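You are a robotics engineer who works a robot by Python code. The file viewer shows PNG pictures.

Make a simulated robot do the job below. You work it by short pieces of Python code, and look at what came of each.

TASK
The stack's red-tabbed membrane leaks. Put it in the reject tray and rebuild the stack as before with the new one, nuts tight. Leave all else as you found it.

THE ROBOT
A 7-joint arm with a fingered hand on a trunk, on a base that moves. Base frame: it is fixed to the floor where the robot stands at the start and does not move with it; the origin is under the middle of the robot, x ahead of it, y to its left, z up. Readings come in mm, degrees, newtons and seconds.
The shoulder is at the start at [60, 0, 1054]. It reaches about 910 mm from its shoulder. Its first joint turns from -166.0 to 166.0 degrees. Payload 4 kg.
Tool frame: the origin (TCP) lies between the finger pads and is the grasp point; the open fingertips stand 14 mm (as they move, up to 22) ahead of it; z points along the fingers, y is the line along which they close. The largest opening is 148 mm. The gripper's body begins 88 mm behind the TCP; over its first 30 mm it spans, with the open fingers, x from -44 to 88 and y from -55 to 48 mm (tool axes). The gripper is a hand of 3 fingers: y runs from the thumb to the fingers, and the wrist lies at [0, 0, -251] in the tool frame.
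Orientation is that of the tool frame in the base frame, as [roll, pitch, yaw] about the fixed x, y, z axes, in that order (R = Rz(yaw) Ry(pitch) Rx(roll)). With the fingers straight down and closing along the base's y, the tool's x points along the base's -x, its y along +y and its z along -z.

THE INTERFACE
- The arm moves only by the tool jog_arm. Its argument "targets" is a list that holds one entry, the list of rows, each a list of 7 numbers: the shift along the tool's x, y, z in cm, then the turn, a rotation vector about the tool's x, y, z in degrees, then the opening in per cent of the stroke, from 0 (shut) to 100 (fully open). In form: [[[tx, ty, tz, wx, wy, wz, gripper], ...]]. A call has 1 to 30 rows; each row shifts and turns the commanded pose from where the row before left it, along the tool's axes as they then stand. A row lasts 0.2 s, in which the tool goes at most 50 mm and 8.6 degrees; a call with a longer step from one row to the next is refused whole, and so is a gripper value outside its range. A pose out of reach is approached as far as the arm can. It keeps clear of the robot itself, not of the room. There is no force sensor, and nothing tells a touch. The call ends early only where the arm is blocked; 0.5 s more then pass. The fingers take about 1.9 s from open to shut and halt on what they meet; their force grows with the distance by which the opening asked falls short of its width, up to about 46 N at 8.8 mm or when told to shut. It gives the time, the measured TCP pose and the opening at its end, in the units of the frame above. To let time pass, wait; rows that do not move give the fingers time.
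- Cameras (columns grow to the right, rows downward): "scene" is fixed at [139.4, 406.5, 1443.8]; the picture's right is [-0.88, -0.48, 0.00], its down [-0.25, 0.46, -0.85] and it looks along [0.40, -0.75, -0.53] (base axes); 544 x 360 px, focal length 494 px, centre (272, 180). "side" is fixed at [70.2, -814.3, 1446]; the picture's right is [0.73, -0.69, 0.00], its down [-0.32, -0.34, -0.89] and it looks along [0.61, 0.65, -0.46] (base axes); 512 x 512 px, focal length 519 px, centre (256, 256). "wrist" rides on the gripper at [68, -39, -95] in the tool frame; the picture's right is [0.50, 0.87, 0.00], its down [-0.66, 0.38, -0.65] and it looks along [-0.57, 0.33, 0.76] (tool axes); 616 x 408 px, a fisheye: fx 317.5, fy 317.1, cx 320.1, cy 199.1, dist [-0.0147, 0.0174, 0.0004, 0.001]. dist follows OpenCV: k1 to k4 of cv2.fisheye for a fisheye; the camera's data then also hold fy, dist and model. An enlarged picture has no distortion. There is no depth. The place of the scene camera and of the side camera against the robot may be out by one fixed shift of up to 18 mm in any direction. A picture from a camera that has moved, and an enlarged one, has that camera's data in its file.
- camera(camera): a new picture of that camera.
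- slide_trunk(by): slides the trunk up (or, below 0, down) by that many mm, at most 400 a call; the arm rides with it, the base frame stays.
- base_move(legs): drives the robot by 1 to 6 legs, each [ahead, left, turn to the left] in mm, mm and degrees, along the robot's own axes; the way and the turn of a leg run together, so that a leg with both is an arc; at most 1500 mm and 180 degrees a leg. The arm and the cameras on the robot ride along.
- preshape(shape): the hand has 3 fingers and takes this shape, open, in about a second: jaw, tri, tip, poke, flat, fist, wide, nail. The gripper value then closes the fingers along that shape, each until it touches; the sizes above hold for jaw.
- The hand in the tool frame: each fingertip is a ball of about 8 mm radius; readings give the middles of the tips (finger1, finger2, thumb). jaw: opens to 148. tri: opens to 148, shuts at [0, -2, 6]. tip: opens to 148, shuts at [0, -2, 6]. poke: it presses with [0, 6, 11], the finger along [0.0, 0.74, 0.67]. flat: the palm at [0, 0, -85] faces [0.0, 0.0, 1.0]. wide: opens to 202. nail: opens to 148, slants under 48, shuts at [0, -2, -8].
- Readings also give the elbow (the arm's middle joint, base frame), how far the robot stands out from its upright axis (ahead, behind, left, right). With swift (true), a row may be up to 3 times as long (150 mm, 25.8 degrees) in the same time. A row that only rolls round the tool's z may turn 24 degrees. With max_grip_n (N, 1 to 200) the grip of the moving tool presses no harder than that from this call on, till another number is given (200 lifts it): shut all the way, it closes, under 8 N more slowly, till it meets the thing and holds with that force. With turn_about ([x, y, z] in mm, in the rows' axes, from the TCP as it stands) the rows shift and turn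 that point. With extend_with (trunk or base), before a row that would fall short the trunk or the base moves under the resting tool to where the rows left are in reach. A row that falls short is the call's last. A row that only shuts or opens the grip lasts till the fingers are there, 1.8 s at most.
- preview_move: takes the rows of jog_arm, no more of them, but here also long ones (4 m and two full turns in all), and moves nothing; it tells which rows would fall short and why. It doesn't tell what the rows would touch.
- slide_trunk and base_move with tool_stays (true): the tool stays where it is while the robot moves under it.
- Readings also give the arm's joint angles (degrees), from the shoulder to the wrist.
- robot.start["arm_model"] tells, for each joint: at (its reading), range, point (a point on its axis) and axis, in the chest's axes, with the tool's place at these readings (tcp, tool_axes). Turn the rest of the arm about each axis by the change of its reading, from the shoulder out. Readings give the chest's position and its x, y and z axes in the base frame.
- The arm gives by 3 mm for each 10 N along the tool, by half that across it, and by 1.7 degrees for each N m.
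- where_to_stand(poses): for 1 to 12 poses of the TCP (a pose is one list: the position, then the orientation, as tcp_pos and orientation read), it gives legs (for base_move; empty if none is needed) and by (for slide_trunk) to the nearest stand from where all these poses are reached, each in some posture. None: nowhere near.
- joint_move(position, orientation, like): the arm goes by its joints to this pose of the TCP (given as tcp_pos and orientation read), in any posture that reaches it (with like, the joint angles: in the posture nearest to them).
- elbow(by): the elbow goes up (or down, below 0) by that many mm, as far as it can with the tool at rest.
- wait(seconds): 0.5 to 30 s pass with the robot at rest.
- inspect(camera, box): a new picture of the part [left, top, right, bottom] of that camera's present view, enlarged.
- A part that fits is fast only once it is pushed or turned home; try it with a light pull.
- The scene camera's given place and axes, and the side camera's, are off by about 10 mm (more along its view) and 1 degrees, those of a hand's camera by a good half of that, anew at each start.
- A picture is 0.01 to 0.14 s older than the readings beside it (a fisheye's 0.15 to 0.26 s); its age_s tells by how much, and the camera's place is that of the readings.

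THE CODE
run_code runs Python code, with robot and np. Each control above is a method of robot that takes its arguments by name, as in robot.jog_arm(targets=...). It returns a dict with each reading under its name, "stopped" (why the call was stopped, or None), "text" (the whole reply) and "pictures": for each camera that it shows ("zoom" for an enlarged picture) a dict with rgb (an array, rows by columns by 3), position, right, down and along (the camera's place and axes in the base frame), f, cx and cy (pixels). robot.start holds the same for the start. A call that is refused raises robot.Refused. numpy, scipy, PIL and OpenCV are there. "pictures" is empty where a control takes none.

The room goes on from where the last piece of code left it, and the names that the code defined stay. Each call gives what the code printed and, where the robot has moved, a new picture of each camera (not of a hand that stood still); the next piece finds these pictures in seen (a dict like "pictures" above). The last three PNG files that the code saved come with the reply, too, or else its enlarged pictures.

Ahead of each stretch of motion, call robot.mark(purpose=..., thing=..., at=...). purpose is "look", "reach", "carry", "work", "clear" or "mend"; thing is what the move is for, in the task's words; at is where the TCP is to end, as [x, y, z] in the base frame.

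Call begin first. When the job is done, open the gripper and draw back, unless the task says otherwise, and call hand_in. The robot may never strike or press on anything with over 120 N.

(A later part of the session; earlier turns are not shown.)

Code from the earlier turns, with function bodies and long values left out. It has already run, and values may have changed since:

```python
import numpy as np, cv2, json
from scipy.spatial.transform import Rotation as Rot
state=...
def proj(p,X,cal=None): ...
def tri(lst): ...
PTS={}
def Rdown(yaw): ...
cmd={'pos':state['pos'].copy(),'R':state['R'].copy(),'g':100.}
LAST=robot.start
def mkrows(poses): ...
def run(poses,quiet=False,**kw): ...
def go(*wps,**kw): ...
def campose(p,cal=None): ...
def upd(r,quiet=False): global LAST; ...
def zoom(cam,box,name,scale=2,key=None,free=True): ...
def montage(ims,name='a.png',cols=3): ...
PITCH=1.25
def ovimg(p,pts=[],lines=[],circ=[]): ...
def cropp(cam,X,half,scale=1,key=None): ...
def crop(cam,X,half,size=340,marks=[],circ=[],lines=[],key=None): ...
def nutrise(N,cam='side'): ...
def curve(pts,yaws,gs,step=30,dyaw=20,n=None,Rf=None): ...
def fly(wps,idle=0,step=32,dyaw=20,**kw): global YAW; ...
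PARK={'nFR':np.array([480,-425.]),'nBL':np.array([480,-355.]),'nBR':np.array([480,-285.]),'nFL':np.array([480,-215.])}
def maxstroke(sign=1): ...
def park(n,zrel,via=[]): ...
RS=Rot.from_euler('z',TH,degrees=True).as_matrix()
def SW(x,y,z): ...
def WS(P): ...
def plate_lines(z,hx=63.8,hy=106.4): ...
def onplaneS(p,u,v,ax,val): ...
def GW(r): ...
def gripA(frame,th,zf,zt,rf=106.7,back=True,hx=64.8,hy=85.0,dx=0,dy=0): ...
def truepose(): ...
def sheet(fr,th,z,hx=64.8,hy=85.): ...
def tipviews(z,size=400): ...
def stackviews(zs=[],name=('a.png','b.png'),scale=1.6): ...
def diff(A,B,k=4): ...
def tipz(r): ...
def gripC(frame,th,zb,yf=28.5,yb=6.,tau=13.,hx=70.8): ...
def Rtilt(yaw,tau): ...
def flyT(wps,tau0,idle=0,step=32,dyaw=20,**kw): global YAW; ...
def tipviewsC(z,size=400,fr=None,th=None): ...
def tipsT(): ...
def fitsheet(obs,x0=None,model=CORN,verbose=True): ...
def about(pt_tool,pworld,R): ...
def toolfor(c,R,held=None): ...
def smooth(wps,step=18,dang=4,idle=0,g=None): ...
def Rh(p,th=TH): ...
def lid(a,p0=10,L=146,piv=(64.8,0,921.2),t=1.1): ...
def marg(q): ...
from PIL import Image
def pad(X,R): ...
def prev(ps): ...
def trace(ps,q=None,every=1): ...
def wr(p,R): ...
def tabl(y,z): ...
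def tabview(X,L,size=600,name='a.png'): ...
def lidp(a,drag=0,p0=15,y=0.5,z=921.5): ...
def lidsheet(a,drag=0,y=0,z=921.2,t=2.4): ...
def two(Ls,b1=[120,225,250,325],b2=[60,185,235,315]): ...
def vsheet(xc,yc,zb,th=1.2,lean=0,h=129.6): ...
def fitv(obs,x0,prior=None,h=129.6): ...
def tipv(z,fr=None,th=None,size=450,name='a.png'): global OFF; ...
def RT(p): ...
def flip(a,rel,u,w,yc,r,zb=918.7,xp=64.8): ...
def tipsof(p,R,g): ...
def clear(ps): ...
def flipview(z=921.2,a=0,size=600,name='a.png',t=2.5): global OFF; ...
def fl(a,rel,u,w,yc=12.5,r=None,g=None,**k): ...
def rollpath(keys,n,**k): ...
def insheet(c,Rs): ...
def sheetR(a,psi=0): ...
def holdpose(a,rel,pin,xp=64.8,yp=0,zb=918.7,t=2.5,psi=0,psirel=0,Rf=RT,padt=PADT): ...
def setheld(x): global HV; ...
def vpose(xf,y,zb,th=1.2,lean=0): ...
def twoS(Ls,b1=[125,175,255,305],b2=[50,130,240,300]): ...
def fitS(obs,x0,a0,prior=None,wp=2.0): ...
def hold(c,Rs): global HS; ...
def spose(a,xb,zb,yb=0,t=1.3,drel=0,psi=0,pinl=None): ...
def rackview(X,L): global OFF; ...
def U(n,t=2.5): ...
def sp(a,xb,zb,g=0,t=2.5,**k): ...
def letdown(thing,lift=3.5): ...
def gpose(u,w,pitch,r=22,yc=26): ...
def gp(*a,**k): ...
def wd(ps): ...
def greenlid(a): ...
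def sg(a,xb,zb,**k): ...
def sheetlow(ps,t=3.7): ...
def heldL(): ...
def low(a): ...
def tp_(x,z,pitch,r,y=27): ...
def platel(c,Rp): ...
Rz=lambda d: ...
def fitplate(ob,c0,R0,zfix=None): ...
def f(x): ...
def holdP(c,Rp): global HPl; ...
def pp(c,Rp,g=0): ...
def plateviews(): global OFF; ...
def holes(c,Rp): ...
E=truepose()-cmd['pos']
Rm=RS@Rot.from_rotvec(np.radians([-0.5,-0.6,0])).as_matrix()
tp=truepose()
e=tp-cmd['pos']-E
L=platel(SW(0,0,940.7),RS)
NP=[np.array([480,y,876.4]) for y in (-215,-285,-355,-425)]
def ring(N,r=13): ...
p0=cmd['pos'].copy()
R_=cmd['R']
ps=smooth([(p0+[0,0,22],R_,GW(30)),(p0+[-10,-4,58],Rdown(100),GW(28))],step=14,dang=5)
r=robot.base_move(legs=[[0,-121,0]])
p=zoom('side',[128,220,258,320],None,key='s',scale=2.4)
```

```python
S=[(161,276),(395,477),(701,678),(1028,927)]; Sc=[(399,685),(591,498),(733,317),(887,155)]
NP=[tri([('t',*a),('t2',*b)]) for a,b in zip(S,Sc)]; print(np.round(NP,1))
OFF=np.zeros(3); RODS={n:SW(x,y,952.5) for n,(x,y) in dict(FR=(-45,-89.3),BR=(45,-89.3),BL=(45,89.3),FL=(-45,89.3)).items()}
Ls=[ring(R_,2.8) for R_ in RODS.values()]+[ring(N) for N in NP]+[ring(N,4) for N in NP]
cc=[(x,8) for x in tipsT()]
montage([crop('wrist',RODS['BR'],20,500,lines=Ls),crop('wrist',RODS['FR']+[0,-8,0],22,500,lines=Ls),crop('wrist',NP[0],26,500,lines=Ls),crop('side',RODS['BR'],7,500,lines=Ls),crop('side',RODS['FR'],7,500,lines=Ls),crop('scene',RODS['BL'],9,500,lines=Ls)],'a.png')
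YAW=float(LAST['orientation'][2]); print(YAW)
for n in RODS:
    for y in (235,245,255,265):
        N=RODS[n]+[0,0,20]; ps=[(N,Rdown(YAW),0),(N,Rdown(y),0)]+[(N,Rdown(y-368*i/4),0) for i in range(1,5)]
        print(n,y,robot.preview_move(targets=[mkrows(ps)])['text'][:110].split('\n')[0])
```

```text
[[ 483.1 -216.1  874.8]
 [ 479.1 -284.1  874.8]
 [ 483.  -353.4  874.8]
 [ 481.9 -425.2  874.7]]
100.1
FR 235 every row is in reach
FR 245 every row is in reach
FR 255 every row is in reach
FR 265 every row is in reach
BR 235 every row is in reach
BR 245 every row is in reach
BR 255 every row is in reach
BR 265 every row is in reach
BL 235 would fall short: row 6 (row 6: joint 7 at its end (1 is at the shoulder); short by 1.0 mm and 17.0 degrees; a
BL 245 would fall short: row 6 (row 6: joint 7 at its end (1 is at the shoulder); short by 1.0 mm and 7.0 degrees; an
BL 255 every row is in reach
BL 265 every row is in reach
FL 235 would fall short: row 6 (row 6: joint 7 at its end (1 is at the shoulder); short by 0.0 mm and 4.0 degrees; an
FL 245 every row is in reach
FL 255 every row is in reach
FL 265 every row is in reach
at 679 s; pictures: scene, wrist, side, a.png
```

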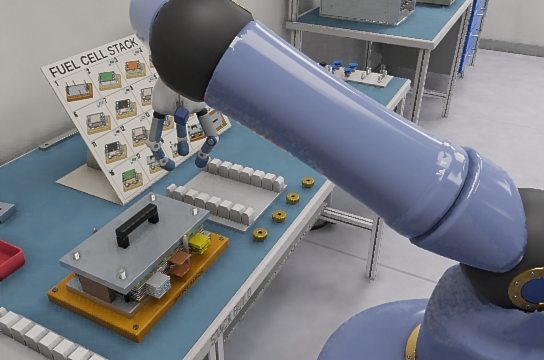

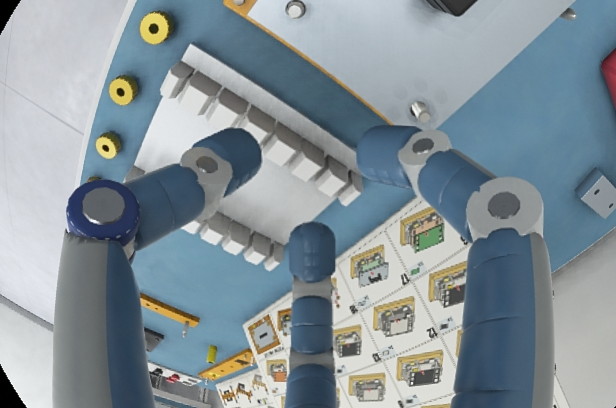

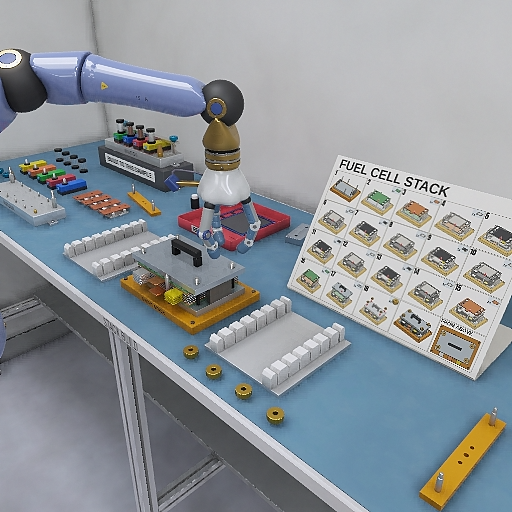

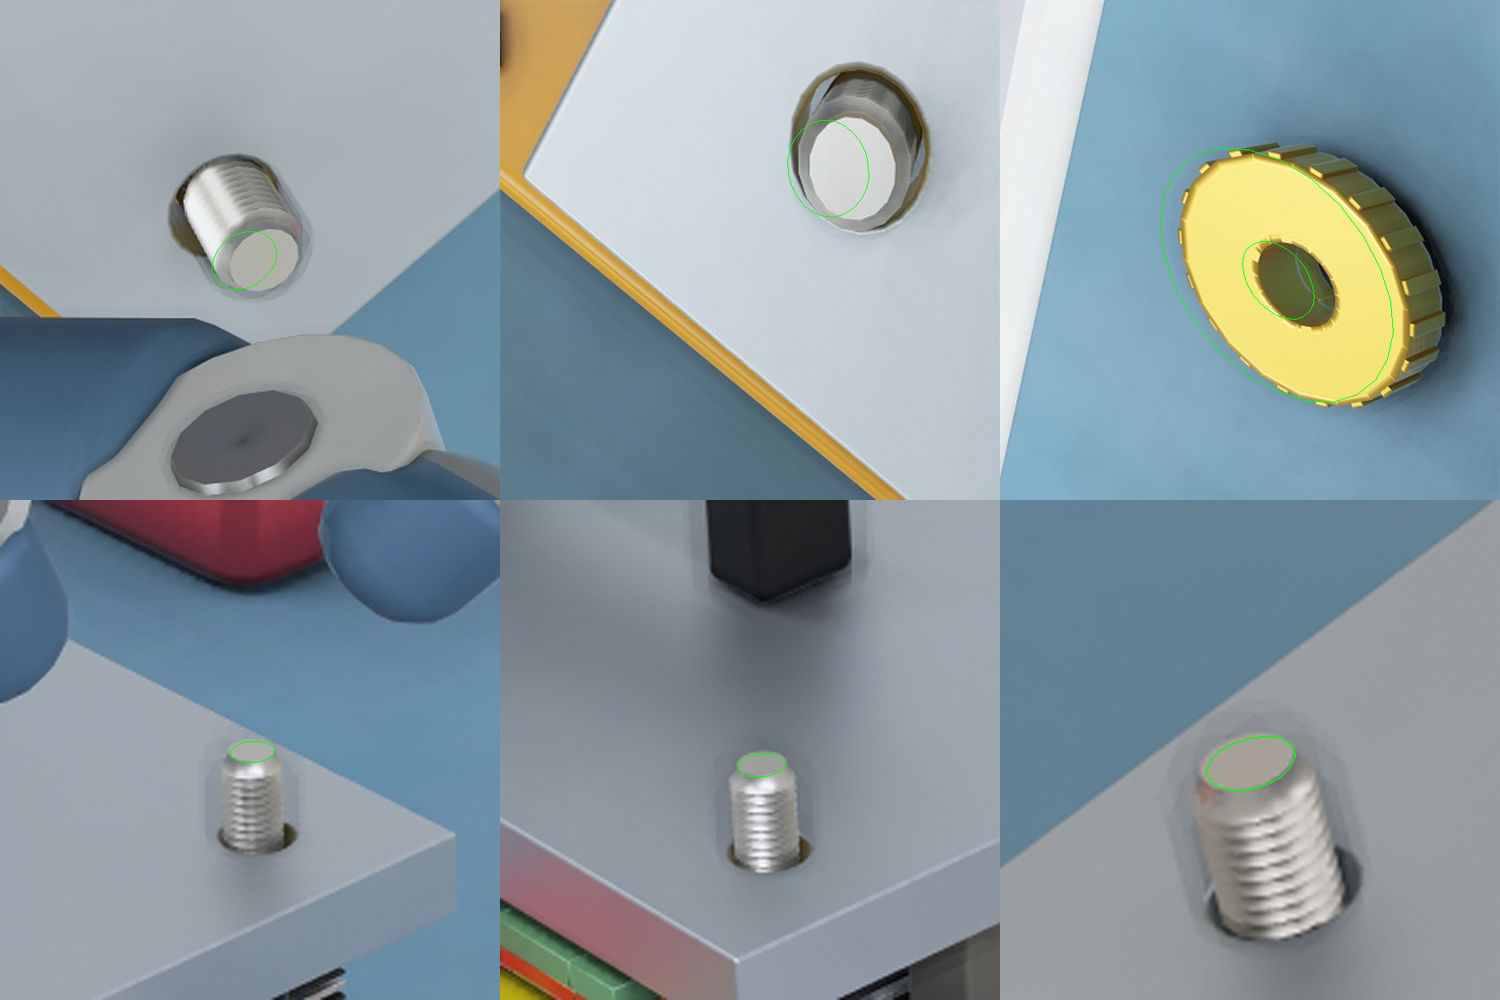

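```python
print(PARK)
E=np.array([-1.2,-1.0,0.0]); N=NP[0]
robot.mark(purpose='reach',thing='nut',at=list(N+[0,0,3.2]))
r=fly([(np.array([540,-205,985.]),150,GW(26)),(N-E+[4,0,55],203,GW(26)),(N-E+[0,0,24],210,GW(26)),(N-E+[0,0,4.5],210,GW(26))],idle=2,step=28,dyaw=18)
OFF=truepose()-cmd['pos']; print(OFF)
def nutv(N,extra=[]):
    global OFF
    OFF=truepose()-cmd['pos']; cc=[(x,8) for x in tipsT()]; Ls=[ring(N),ring(N,4.2)]+extra
    montage([crop('side',N,13,600,circ=cc,lines=Ls,key='ns'),crop('scene',N,15,600,circ=cc,lines=Ls,key='nc'),crop('wrist',N,65,600,circ=cc,lines=Ls,key='nw')],'a.png')
nutv(N)
```

```text
{'nFR': array([ 480., -425.]), 'nBL': array([ 480., -355.]), 'nBR': array([ 480., -285.]), 'nFL': array([ 480., -215.])}
t 681.5 cmd [ 484.3 -215.1  879.3] err [-1.8 -0.4 -1.6] [ 0.3  0.3 -0.2] fkerr [-2.9  1.5 -1.6] w 34.8 r [26.1 26.1 26.2] z [5.8 6.3 6.1] q [10.1, 42.8, -23.4, 107.4, 27.6, 35.9, -170.6] 
[-2.45  0.32 -1.62]
at 682 s; pictures: scene, wrist, side, a.png
```

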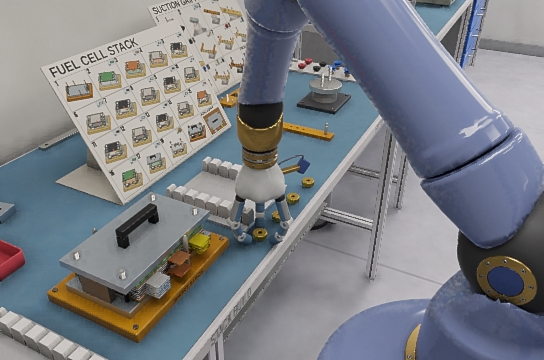

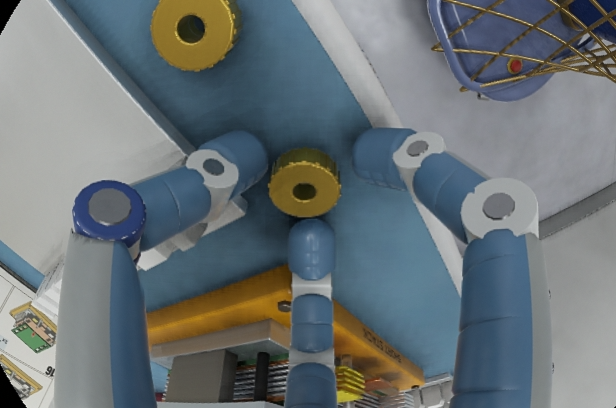

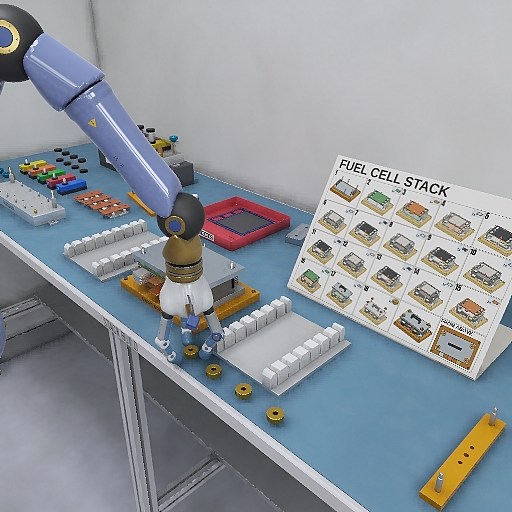

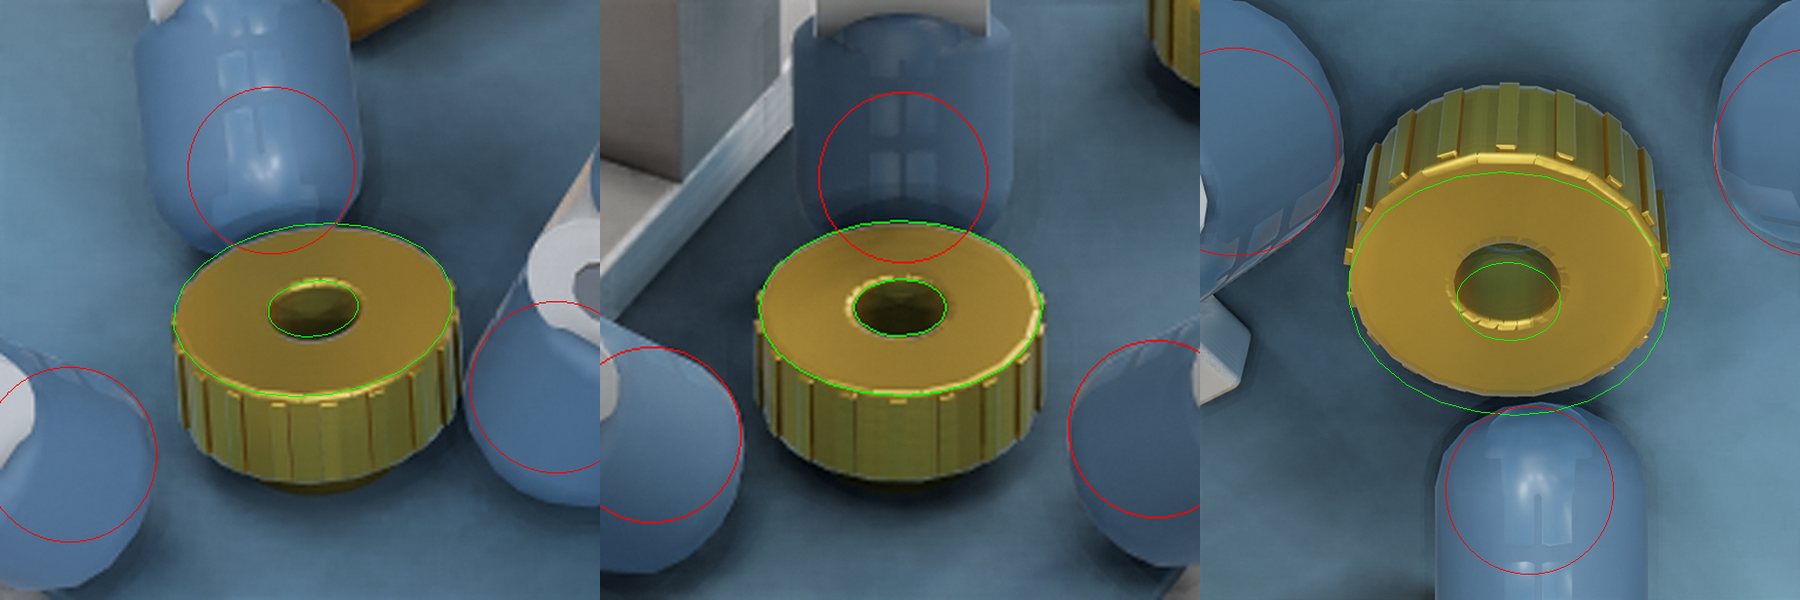

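```python
go(dict(g=0,n=1),max_grip_n=12); print(LAST['fingertips'])
Y0={'FL':262,'BL':268,'FR':252,'BR':252}
n='FL'; R_=RODS[n]; E=np.array([-1.5,-0.3,-0.5]); H=R_+[0,0,22]
robot.mark(purpose='carry',thing='nut',at=list(R_+[0,0,11]))
p0=cmd['pos'].copy()
wps=[(p0+[0,0,30],211,0),(np.array([500,-150,975.]),222,0),(H-E+[-12,-45,16],252,0),(H-E,Y0[n],0)]
ps=curve([cmd['pos']]+[w[0] for w in wps],[YAW]+[w[1] for w in wps],[0]*5,24,8); print(len(ps),prev(ps))
r=fly(wps,idle=3,step=24,dyaw=8); print(r['fingertips'],r['text'].split('joints allow')[-1][:60])
Nn=truepose()-[0,0,2.9]; nutv(Nn-[0,0,0],[ring(R_,2.8)]); print(OFF)
```

```text
t 682.6 cmd [ 484.3 -215.1  879.3] err [-1.8 -0.6 -1.5] [ 0.3  0.3 -0.2] fkerr [-2.6  1.4 -1.7] w 19.9 r [18.5 20.  17.5] z [6.1 6.4 6.1] q [10.1, 42.8, -23.4, 107.4, 27.7, 35.9, -170.7] 
[[15.7, 9.8, 6.1], [-17.2, 10.3, 6.4], [-0.6, -17.5, 6.1]]
16 every row is in reach
fingertips at the last pose, as now bent (base frame): [[551.0, 30.0, 969.0], [556.0, 62.0, 969.0], [580.0, 42.0, 969.0]]
t 686.6 cmd [563.8  44.5 975. ] err [-0.1 -1.6 -0.4] [ 0.2 -0.2 -0.3] fkerr [-0.   0.2  0.4] w 20.4 r [17.5 20.  17.5] z [5.2 5.7 6.1] q [-2.5, 32.4, 3.8, 99.3, -2.5, 48.1, -164.4] 
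[[15.1, 8.8, 5.2], [-17.6, 9.4, 5.7], [-0.6, -17.5, 6.1]]  a turn about the tool's z of: [360.0, -50.0]
trunk travel l
[-0.58 -0.34 -0.31]
at 687 s; pictures: scene, wrist, side, a.png
```

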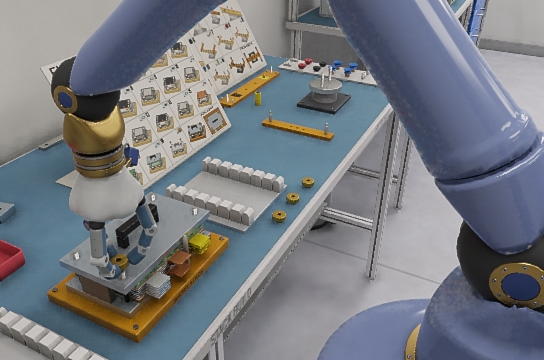

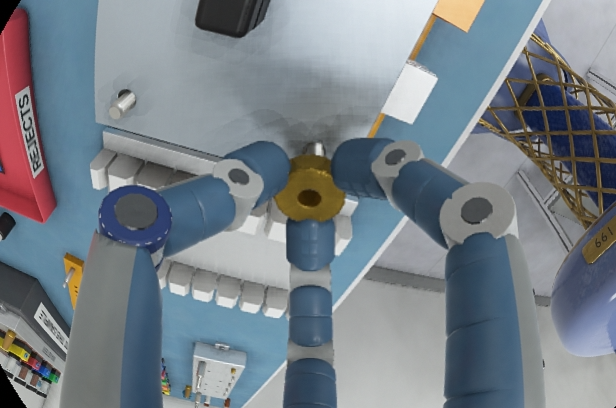

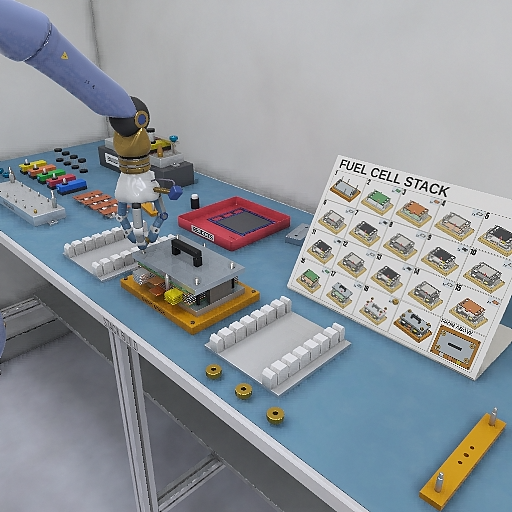

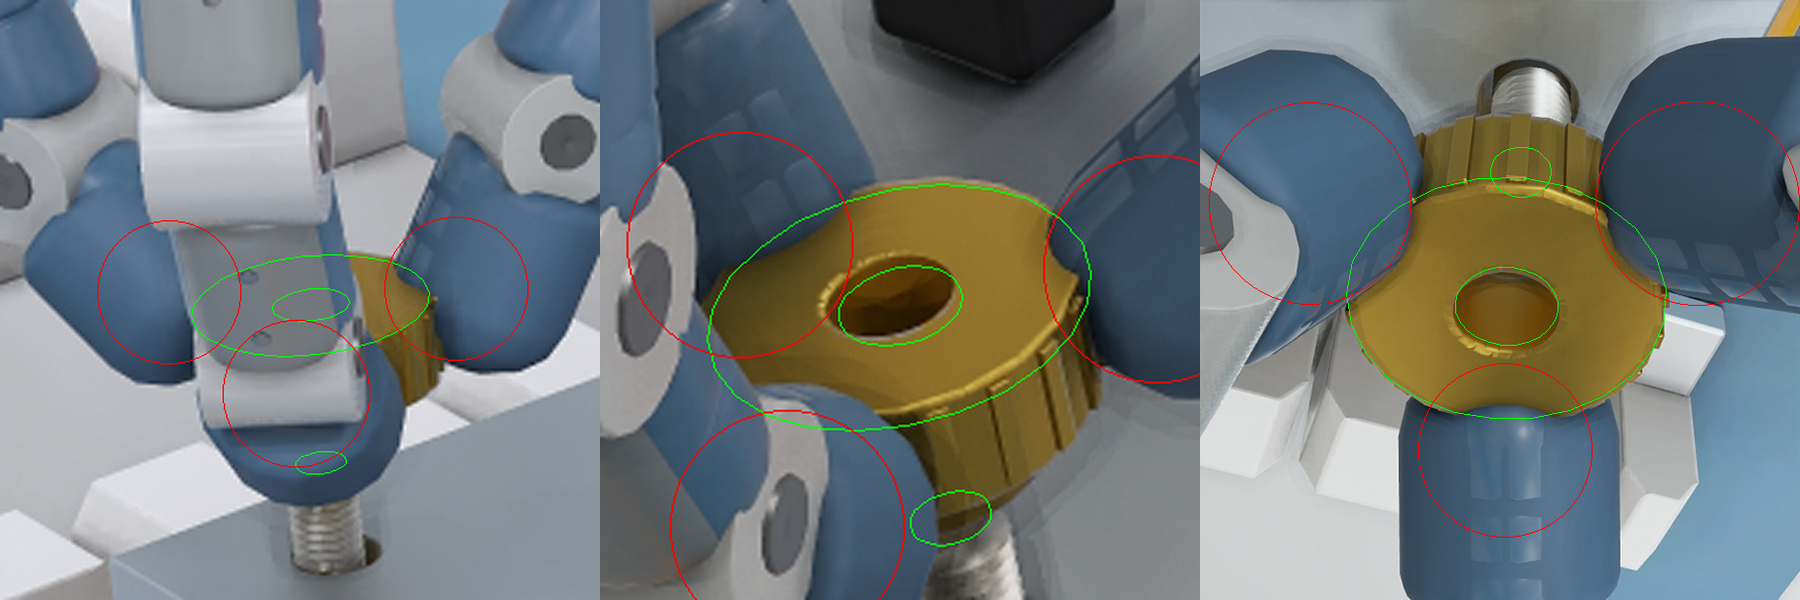

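```python
def onrod(n,d=np.zeros(3),zg=2.6):
    """d: nut centre minus TCP (xy); returns True if the nut went over the tip"""
    global E
    R_=RODS[n]; E=truepose()-cmd['pos']; xy=R_-E-d; Rt=cmd['R']
    P=lambda top: (np.array([xy[0],xy[1],top+zg-E[2]]),Rt,0)
    run([P(970.5),P(969),P(967.3),P(965.6),P(964.5),P(964.5)]); e=truepose()-cmd['pos']-E; print('e',np.round(e,1),LAST['fingertips'])
    if e[2]>2: return False
    run([P(962.8),P(961),P(959.8),P(959.8)]); print('e',np.round(truepose()-cmd['pos']-E,1),LAST['fingertips']); return True
print(onrod('FL',np.array([0.4,0.15,0])))
N=PTS['nFL']; nutv(N+[0,0,5]); print(nutrise(N,'side'),nutrise(N,'scene'))
```

```text
t 687.9 cmd [562.4  44.4 967.4] err [-0.7 -0.6  0.9] [ 0.   0.3 -0.2] fkerr [-0.4  0.1  1.2] w 19.6 r [19.  18.5 17.5] z [5.4 5.1 6.1] q [-2.7, 33.1, 3.7, 99.5, -2.8, 47.7, -164.1] 
e [0.1 0.1 1.7] [[16.8, 8.8, 5.4], [-16.2, 8.9, 5.1], [-0.6, -17.5, 6.1]]
t 688.8 cmd [562.4  44.4 962.7] err [-0.8  0.2  0.1] [-0.1  0.2 -0.3] fkerr [-1.2  1.   0.5] w 19.6 r [18.3 18.5 17.5] z [4.4 5.1 6.1] q [0.0, 33.7, 7.5, 99.8, -5.8, 47.1, -161.5] 
e [-0.4  0.7  0.8] [[16.6, 7.8, 4.4], [-16.2, 8.9, 5.1], [-0.6, -17.5, 6.1]]
True
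4.4000000000000075 4.500000000000007
at 689 s; pictures: scene, wrist, side, a.png
```

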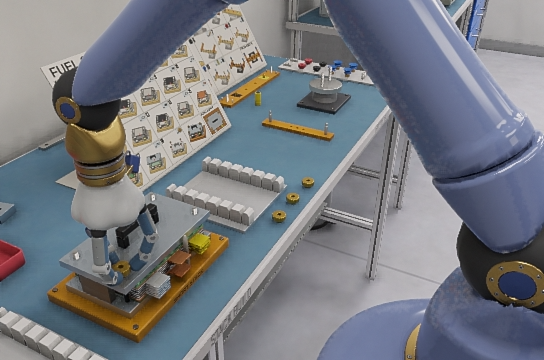

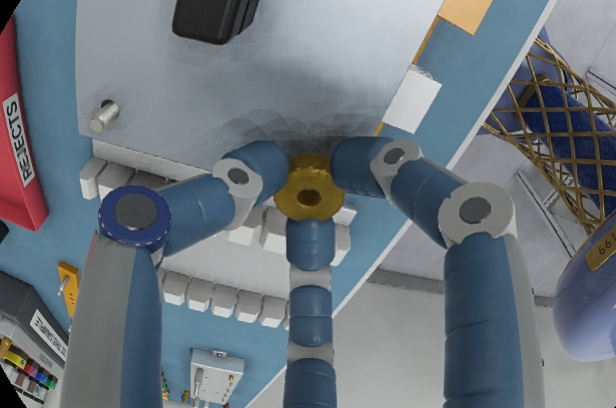

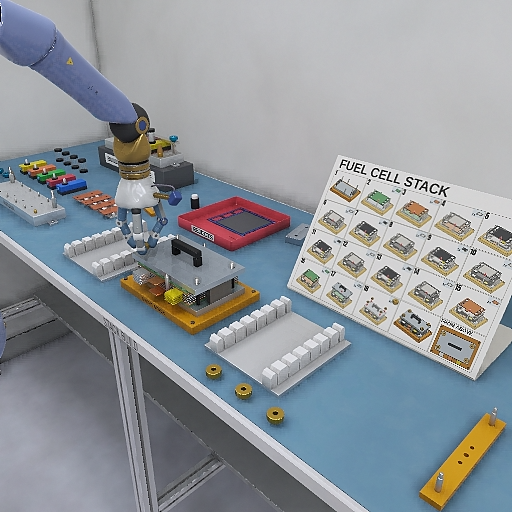

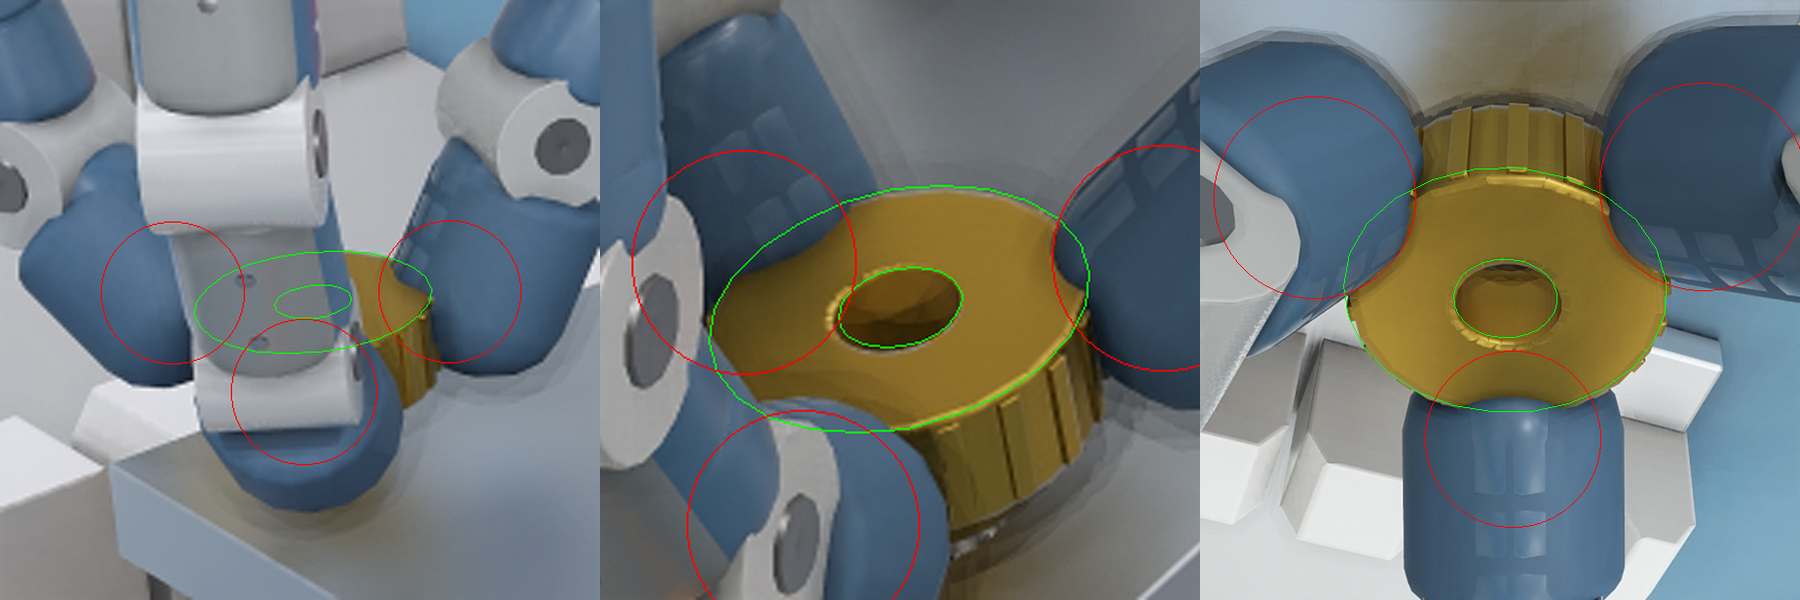

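```python
robot.mark(purpose='work',thing='nut',at=list(N+[0,0,2.6]))
def stroke(s,dz=0,idle=0,step=23,**kw):
    global YAW
    p=cmd['pos']+[0,0,dz]; ps=[]; y=YAW
    if dz: y-=8; s-=8; ps.append((p,Rdown(y),cmd['g']))
    k=int(np.ceil(s/step)); ps+=[(p,Rdown(y-s*i/k),cmd['g']) for i in range(1,k+1)]; ps+=[ps[-1]]*idle
    r=run(ps,**kw); YAW=y-s; return r
print(maxstroke(-1))
r=stroke(368,dz=-1.0); print(r['fingertips'],nutrise(N,'side'),nutrise(N,'scene'))
nutv(N+[0,0,3.7]); print(OFF)
```

```text
368
t 692.6 cmd [562.4  44.4 961.7] err [-1.8 -1.  -0.2] [ 0.4  0.2 -0.3] fkerr [-0.9  0.4  0.5] w 18.9 r [18.3 19.  17.5] z [4.4 6.2 6.1] q [-51.1, 58.6, -70.9, 99.8, 60.2, 69.0, 158.7] 
[[16.6, 7.8, 4.4], [-17.2, 8.1, 6.2], [-0.6, -17.5, 6.1]] 3.300000000000006 3.2000000000000064
[-1.2  -0.39  0.24]
at 693 s; pictures: scene, wrist, side, a.png
```

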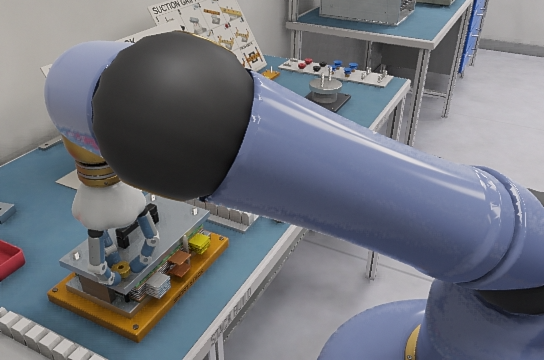

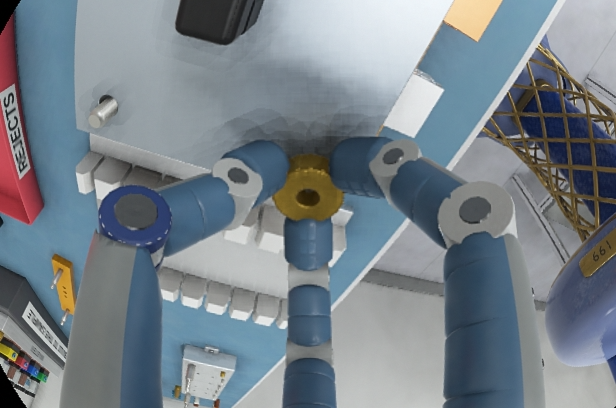

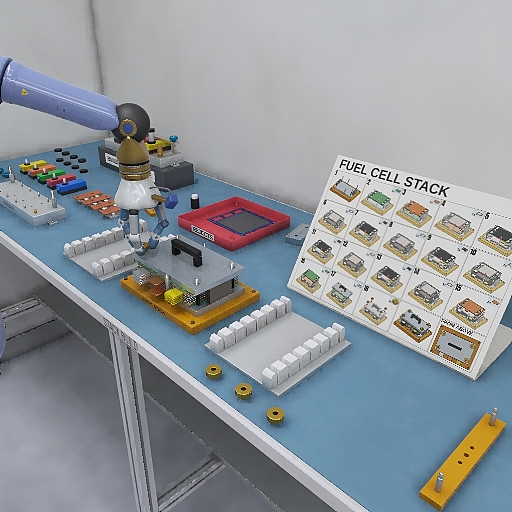

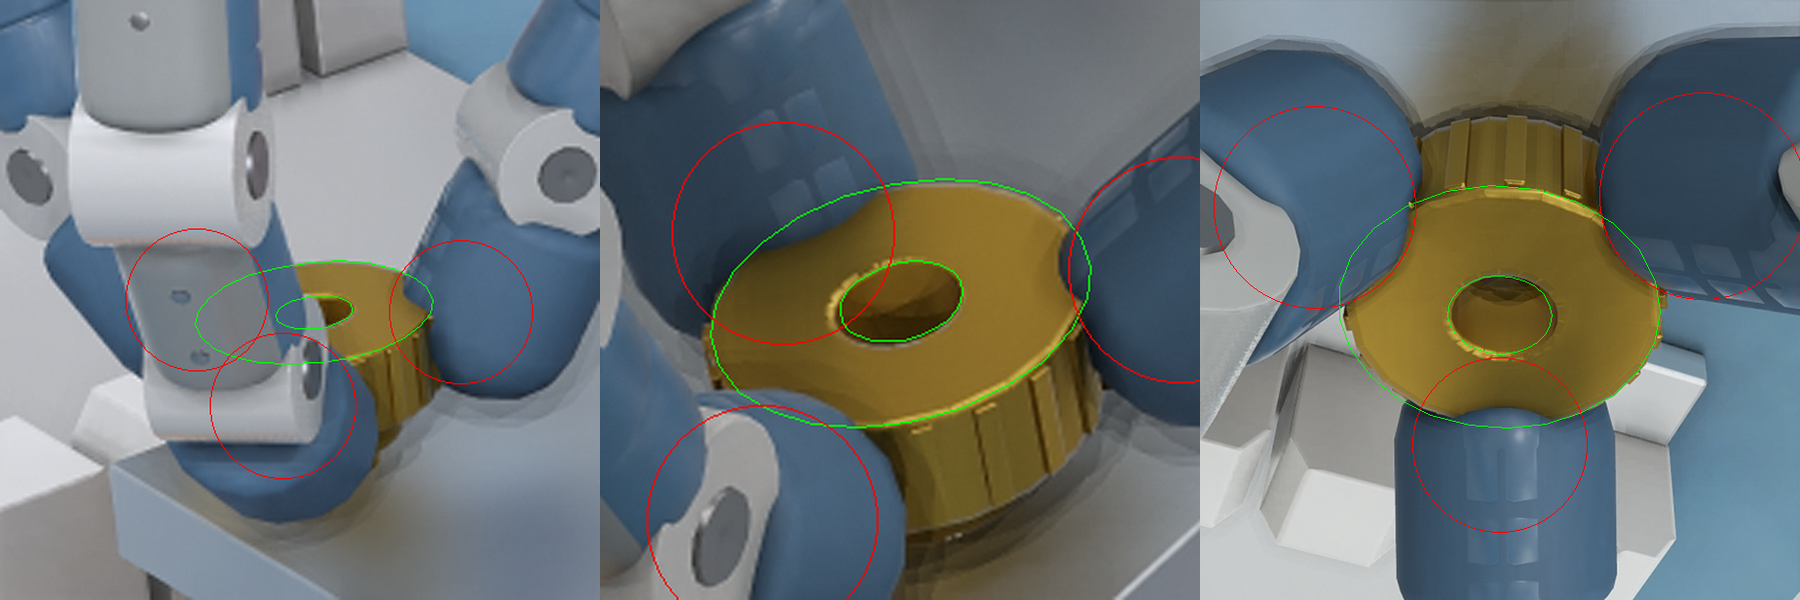

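```python
def rewind(dyaw,z,F=12,xy=None):
    global YAW
    p=cmd['pos'].copy(); g=GW(25); ps=[(p,cmd['R'],g)]; k=int(np.ceil(abs(dyaw)/23.5))
    ps+=[(p,Rdown(YAW+dyaw*i/k),g) for i in range(1,k+1)]
    YAW+=dyaw; p2=np.array([p[0],p[1],z]) if xy is None else np.array([xy[0],xy[1],z]); ps+=[(p2,Rdown(YAW),g),(p2,Rdown(YAW),0)]
    return run(ps,quiet=True,max_grip_n=F)
def rise(N): return np.round([nutrise(N,'side'),nutrise(N,'scene')],1)
done=368
for s,back in [(310,335),(310,310),(310,310)]:
    top=955.9+5-done/360*1.25
    rewind(back,top+2.3,xy=cmd['pos'][:2]+([0.3,0] if done==368 else [0,0]))
    r=stroke(s); done+=s; print(done,rise(N),r['fingertips'])
nutv(N+[0,0,0.5])
```

```text
t 701.5 cmd [562.7  44.4 961.9] err [-0.7 -0.6 -0.3] [-0.   0.3 -0.2] fkerr [-1.   0.1 -0.2] w 19.3 r [17.7 18.1 18.7] z [5.  5.6 5.6] q [-49.9, 55.9, -67.5, 99.8, 56.8, 66.2, 135.8] 
678 [2.3 2. ] [[15.5, 8.6, 5.0], [-15.9, 8.6, 5.6], [0.5, -18.7, 5.6]]
t 710.2 cmd [562.7  44.4 960.8] err [ 0.1 -1.3 -1.4] [ 0.1  0.1 -0.1] fkerr [ 0.4 -1.1 -0.5] w 19.4 r [17.  18.6 16.6] z [4.9 6.2 5.6] q [-49.8, 56.2, -67.4, 99.7, 57.1, 66.1, 135.3] 
988 [1.2 0.9] [[15.0, 7.9, 4.9], [-16.7, 8.1, 6.2], [-0.3, -16.6, 5.6]]
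t 718.9 cmd [562.7  44.4 959.8] err [ 1.4 -0.6 -1.4] [ 0.2 -0.2 -0.4] fkerr [ 0.4 -0.6 -0.4] w 19.5 r [17.3 19.  17.2] z [4.9 5.2 6.1] q [-50.0, 55.9, -67.4, 100.1, 57.2, 65.5, 135.4] 
1298 [ 0.1 -0.2] [[14.6, 9.2, 4.9], [-17.3, 7.9, 5.2], [0.8, -17.2, 6.1]]
at 719 s; pictures: scene, wrist, side, a.png
```

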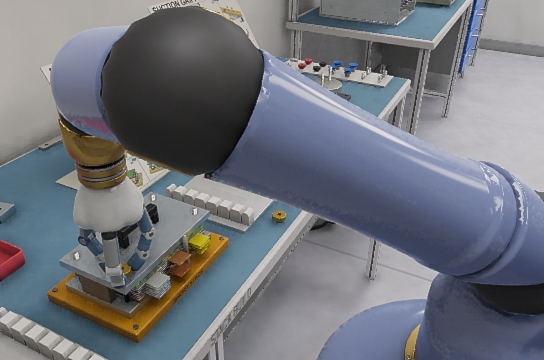

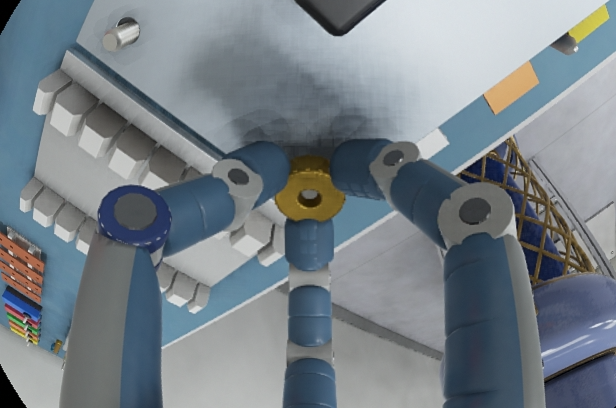

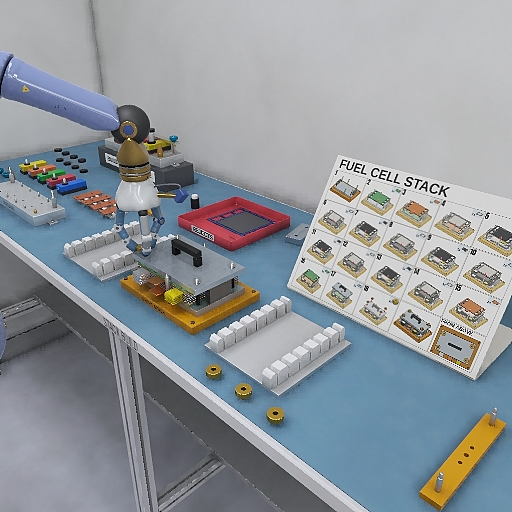

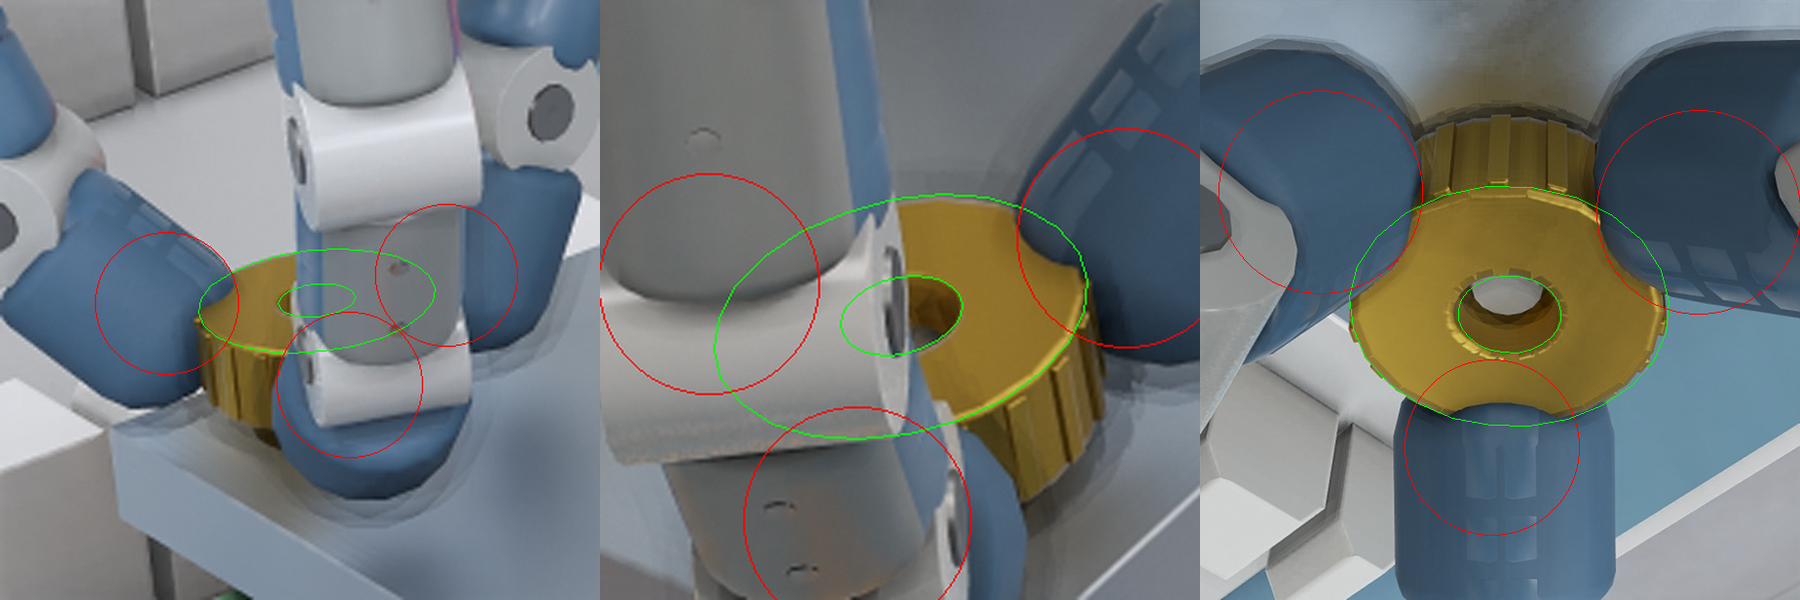

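```python
def ribs(N,key=None):
    """unrolled picture of the nut's near side, in the hand's frame"""
    global OFF
    OFF=truepose()-cmd['pos']; p=cropp('wrist',N,50); o=campose(p)[0]; a0=np.arctan2(*(o-N)[[1,0]])
    A=a0+np.radians(np.arange(-50,50.1,0.25)); Z=np.arange(1,-13,-0.1)
    X=np.array([[N+[13*np.cos(a),13*np.sin(a),z] for a in A] for z in Z]).reshape(-1,3); uv=(proj(p,X)/p['scale']-.5).astype(np.float32)
    return cv2.remap(p['rgb'],uv[:,0].reshape(len(Z),-1),uv[:,1].reshape(len(Z),-1),cv2.INTER_LINEAR)
RB=[]
rewind(235,955.9+0.5+2.6); RB.append(ribs(N+[0,0,.5]))
for s in (115,23,23):
    r=stroke(s); RB.append(ribs(N)); print(s,rise(N),r['fingertips'])
Image.fromarray(np.vstack(RB)).resize((802,280*len(RB))).save('a.png')
```

```text
t 725.0 cmd [562.7  44.4 959. ] err [-1.2 -0.2  0.1] [-0.2 -0.1 -0.4] fkerr [-1.5 -0.1  0.1] w 22.4 r [18.4 16.8 17.5] z [4.4 4.7 6.1] q [-38.7, 42.8, -46.0, 100.1, 37.4, 53.6, 28.4] 
115 [-0.3 -0.6] [[15.6, 9.7, 4.4], [-14.8, 7.9, 4.7], [0.0, -17.5, 6.1]]
t 725.7 cmd [562.7  44.4 959. ] err [-1.  -0.4  0.1] [ 0.2  0.2 -0.3] fkerr [-1.6 -1.3  0.5] w 22.5 r [18.  16.8 19. ] z [4.9 4.7 5. ] q [-41.1, 44.8, -50.2, 100.0, 41.1, 55.6, 48.7] 
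23 [-0.4 -0.4] [[16.0, 8.3, 4.9], [-14.8, 7.9, 4.7], [-0.1, -19.0, 5.0]]
t 726.4 cmd [562.7  44.4 959. ] err [-1.4 -0.1  0. ] [ 0.3 -0.  -0.3] fkerr [-1.8 -0.3  0.1] w 22.3 r [17.3 16.9 18.5] z [5.4 4.8 5.2] q [-43.5, 46.9, -54.2, 100.2, 45.0, 57.4, 69.0] 
23 [-0.5 -0.3] [[16.1, 6.2, 5.4], [-14.2, 9.1, 4.8], [0.2, -18.5, 5.2]]
at 726 s; pictures: scene, wrist, side, a.png
```

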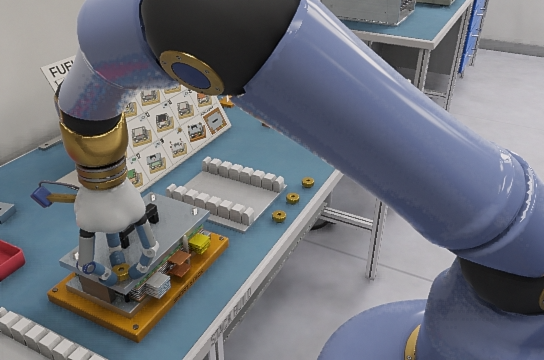

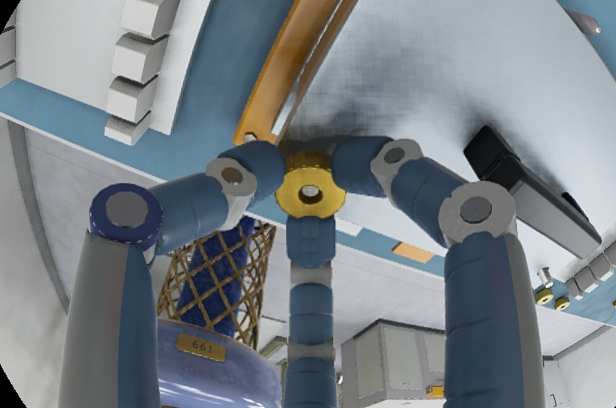

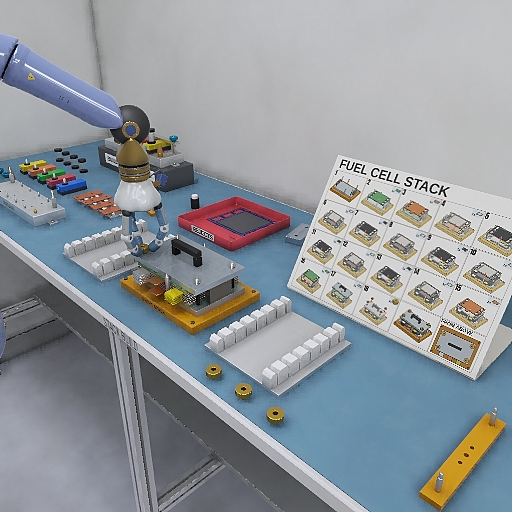

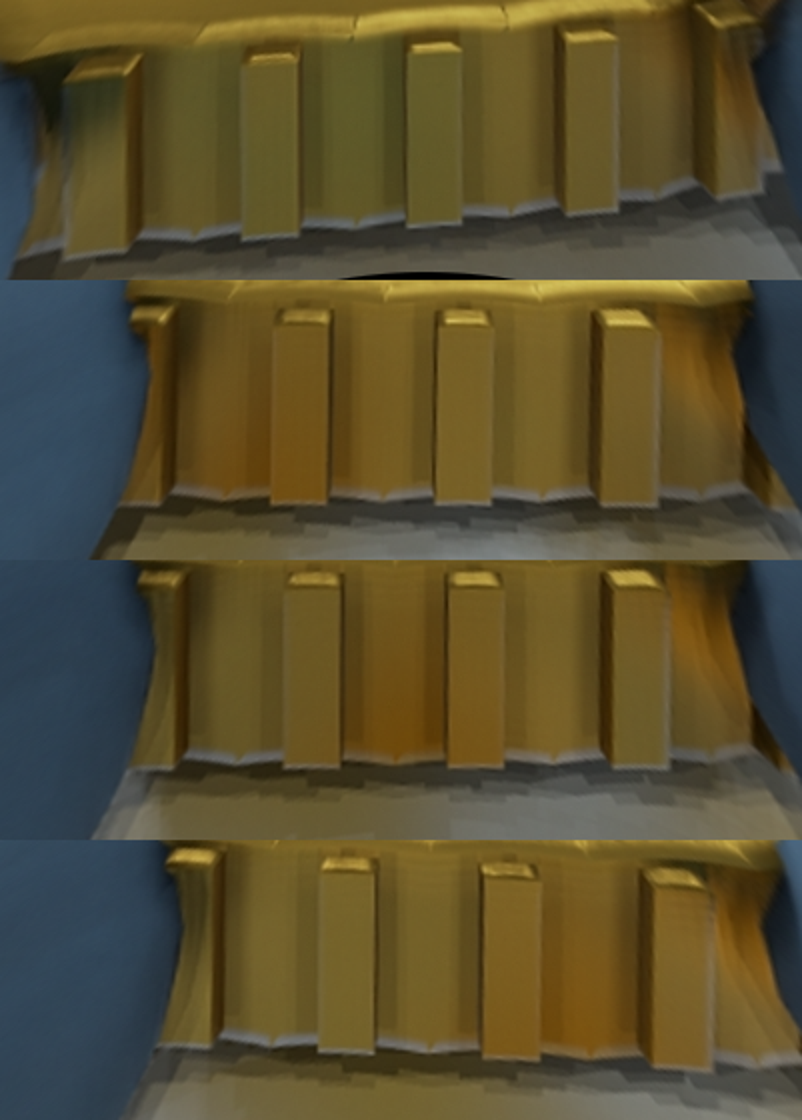

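```python
def rawn():
    p=robot.inspect(camera='wrist',box=[262,135,358,231])['pictures']['zoom']['rgb']; return p[60:400]
RB=[rawn()]
r=stroke(30); RB.append(rawn()); print(rise(N),r['fingertips'])
Image.fromarray(np.vstack(RB)).save('a.png')
```

```text
t 727.3 cmd [562.7  44.4 959. ] err [-0.3  0.3  0. ] [0.2 0.2 0.1] fkerr [-0.1  0.   0.2] w 22.2 r [17.8 18.  18.5] z [4.9 4.9 5.2] q [-46.6, 51.0, -60.3, 99.9, 50.8, 61.2, 95.0] 
[-0.5 -0.5] [[16.1, 7.6, 4.9], [-15.2, 9.7, 4.9], [0.2, -18.5, 5.2]]
at 727 s; pictures: scene, wrist, side, a.png
```

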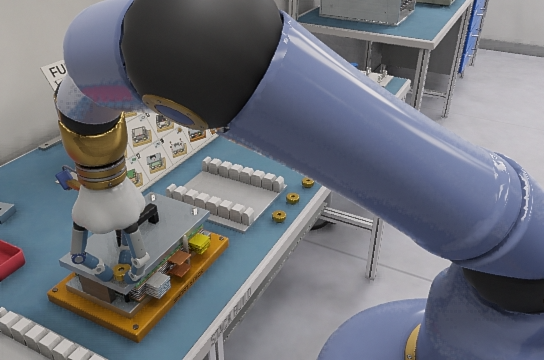

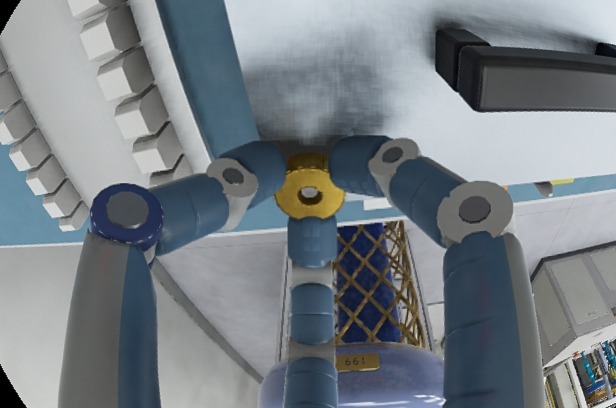

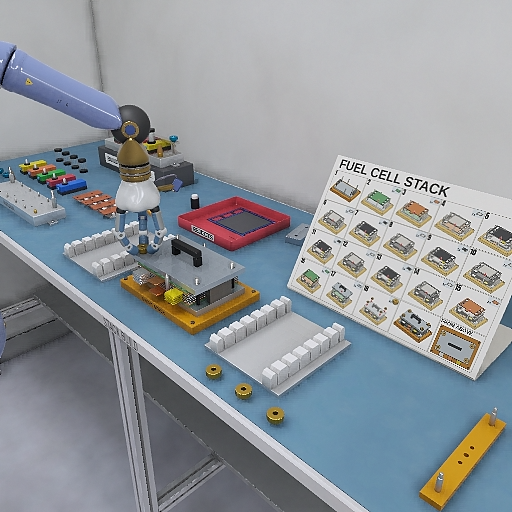

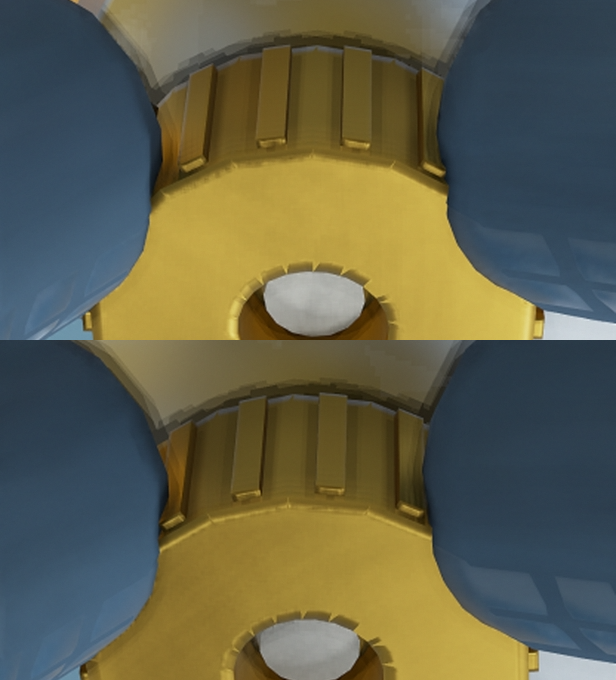

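```python
RB=[rawn()]
r=stroke(12,step=6,max_grip_n=16); RB.append(rawn()); print(rise(N),r['fingertips'])
Image.fromarray(np.vstack(RB)).save('a.png')
```

```text
t 728.2 cmd [562.7  44.4 959. ] err [-0.2  0.3 -0.3] [ 0.3  0.4 -0.1] fkerr [ 0.3  0.  -0.1] w 22.3 r [17.  17.4 18.5] z [5.  6.  5.2] q [-47.4, 52.3, -62.0, 99.8, 52.5, 62.3, 106.0] 
[-0.5 -0.5] [[14.4, 9.0, 5.0], [-15.3, 8.3, 6.0], [0.2, -18.5, 5.2]]
at 728 s; pictures: scene, wrist, side, a.png
```

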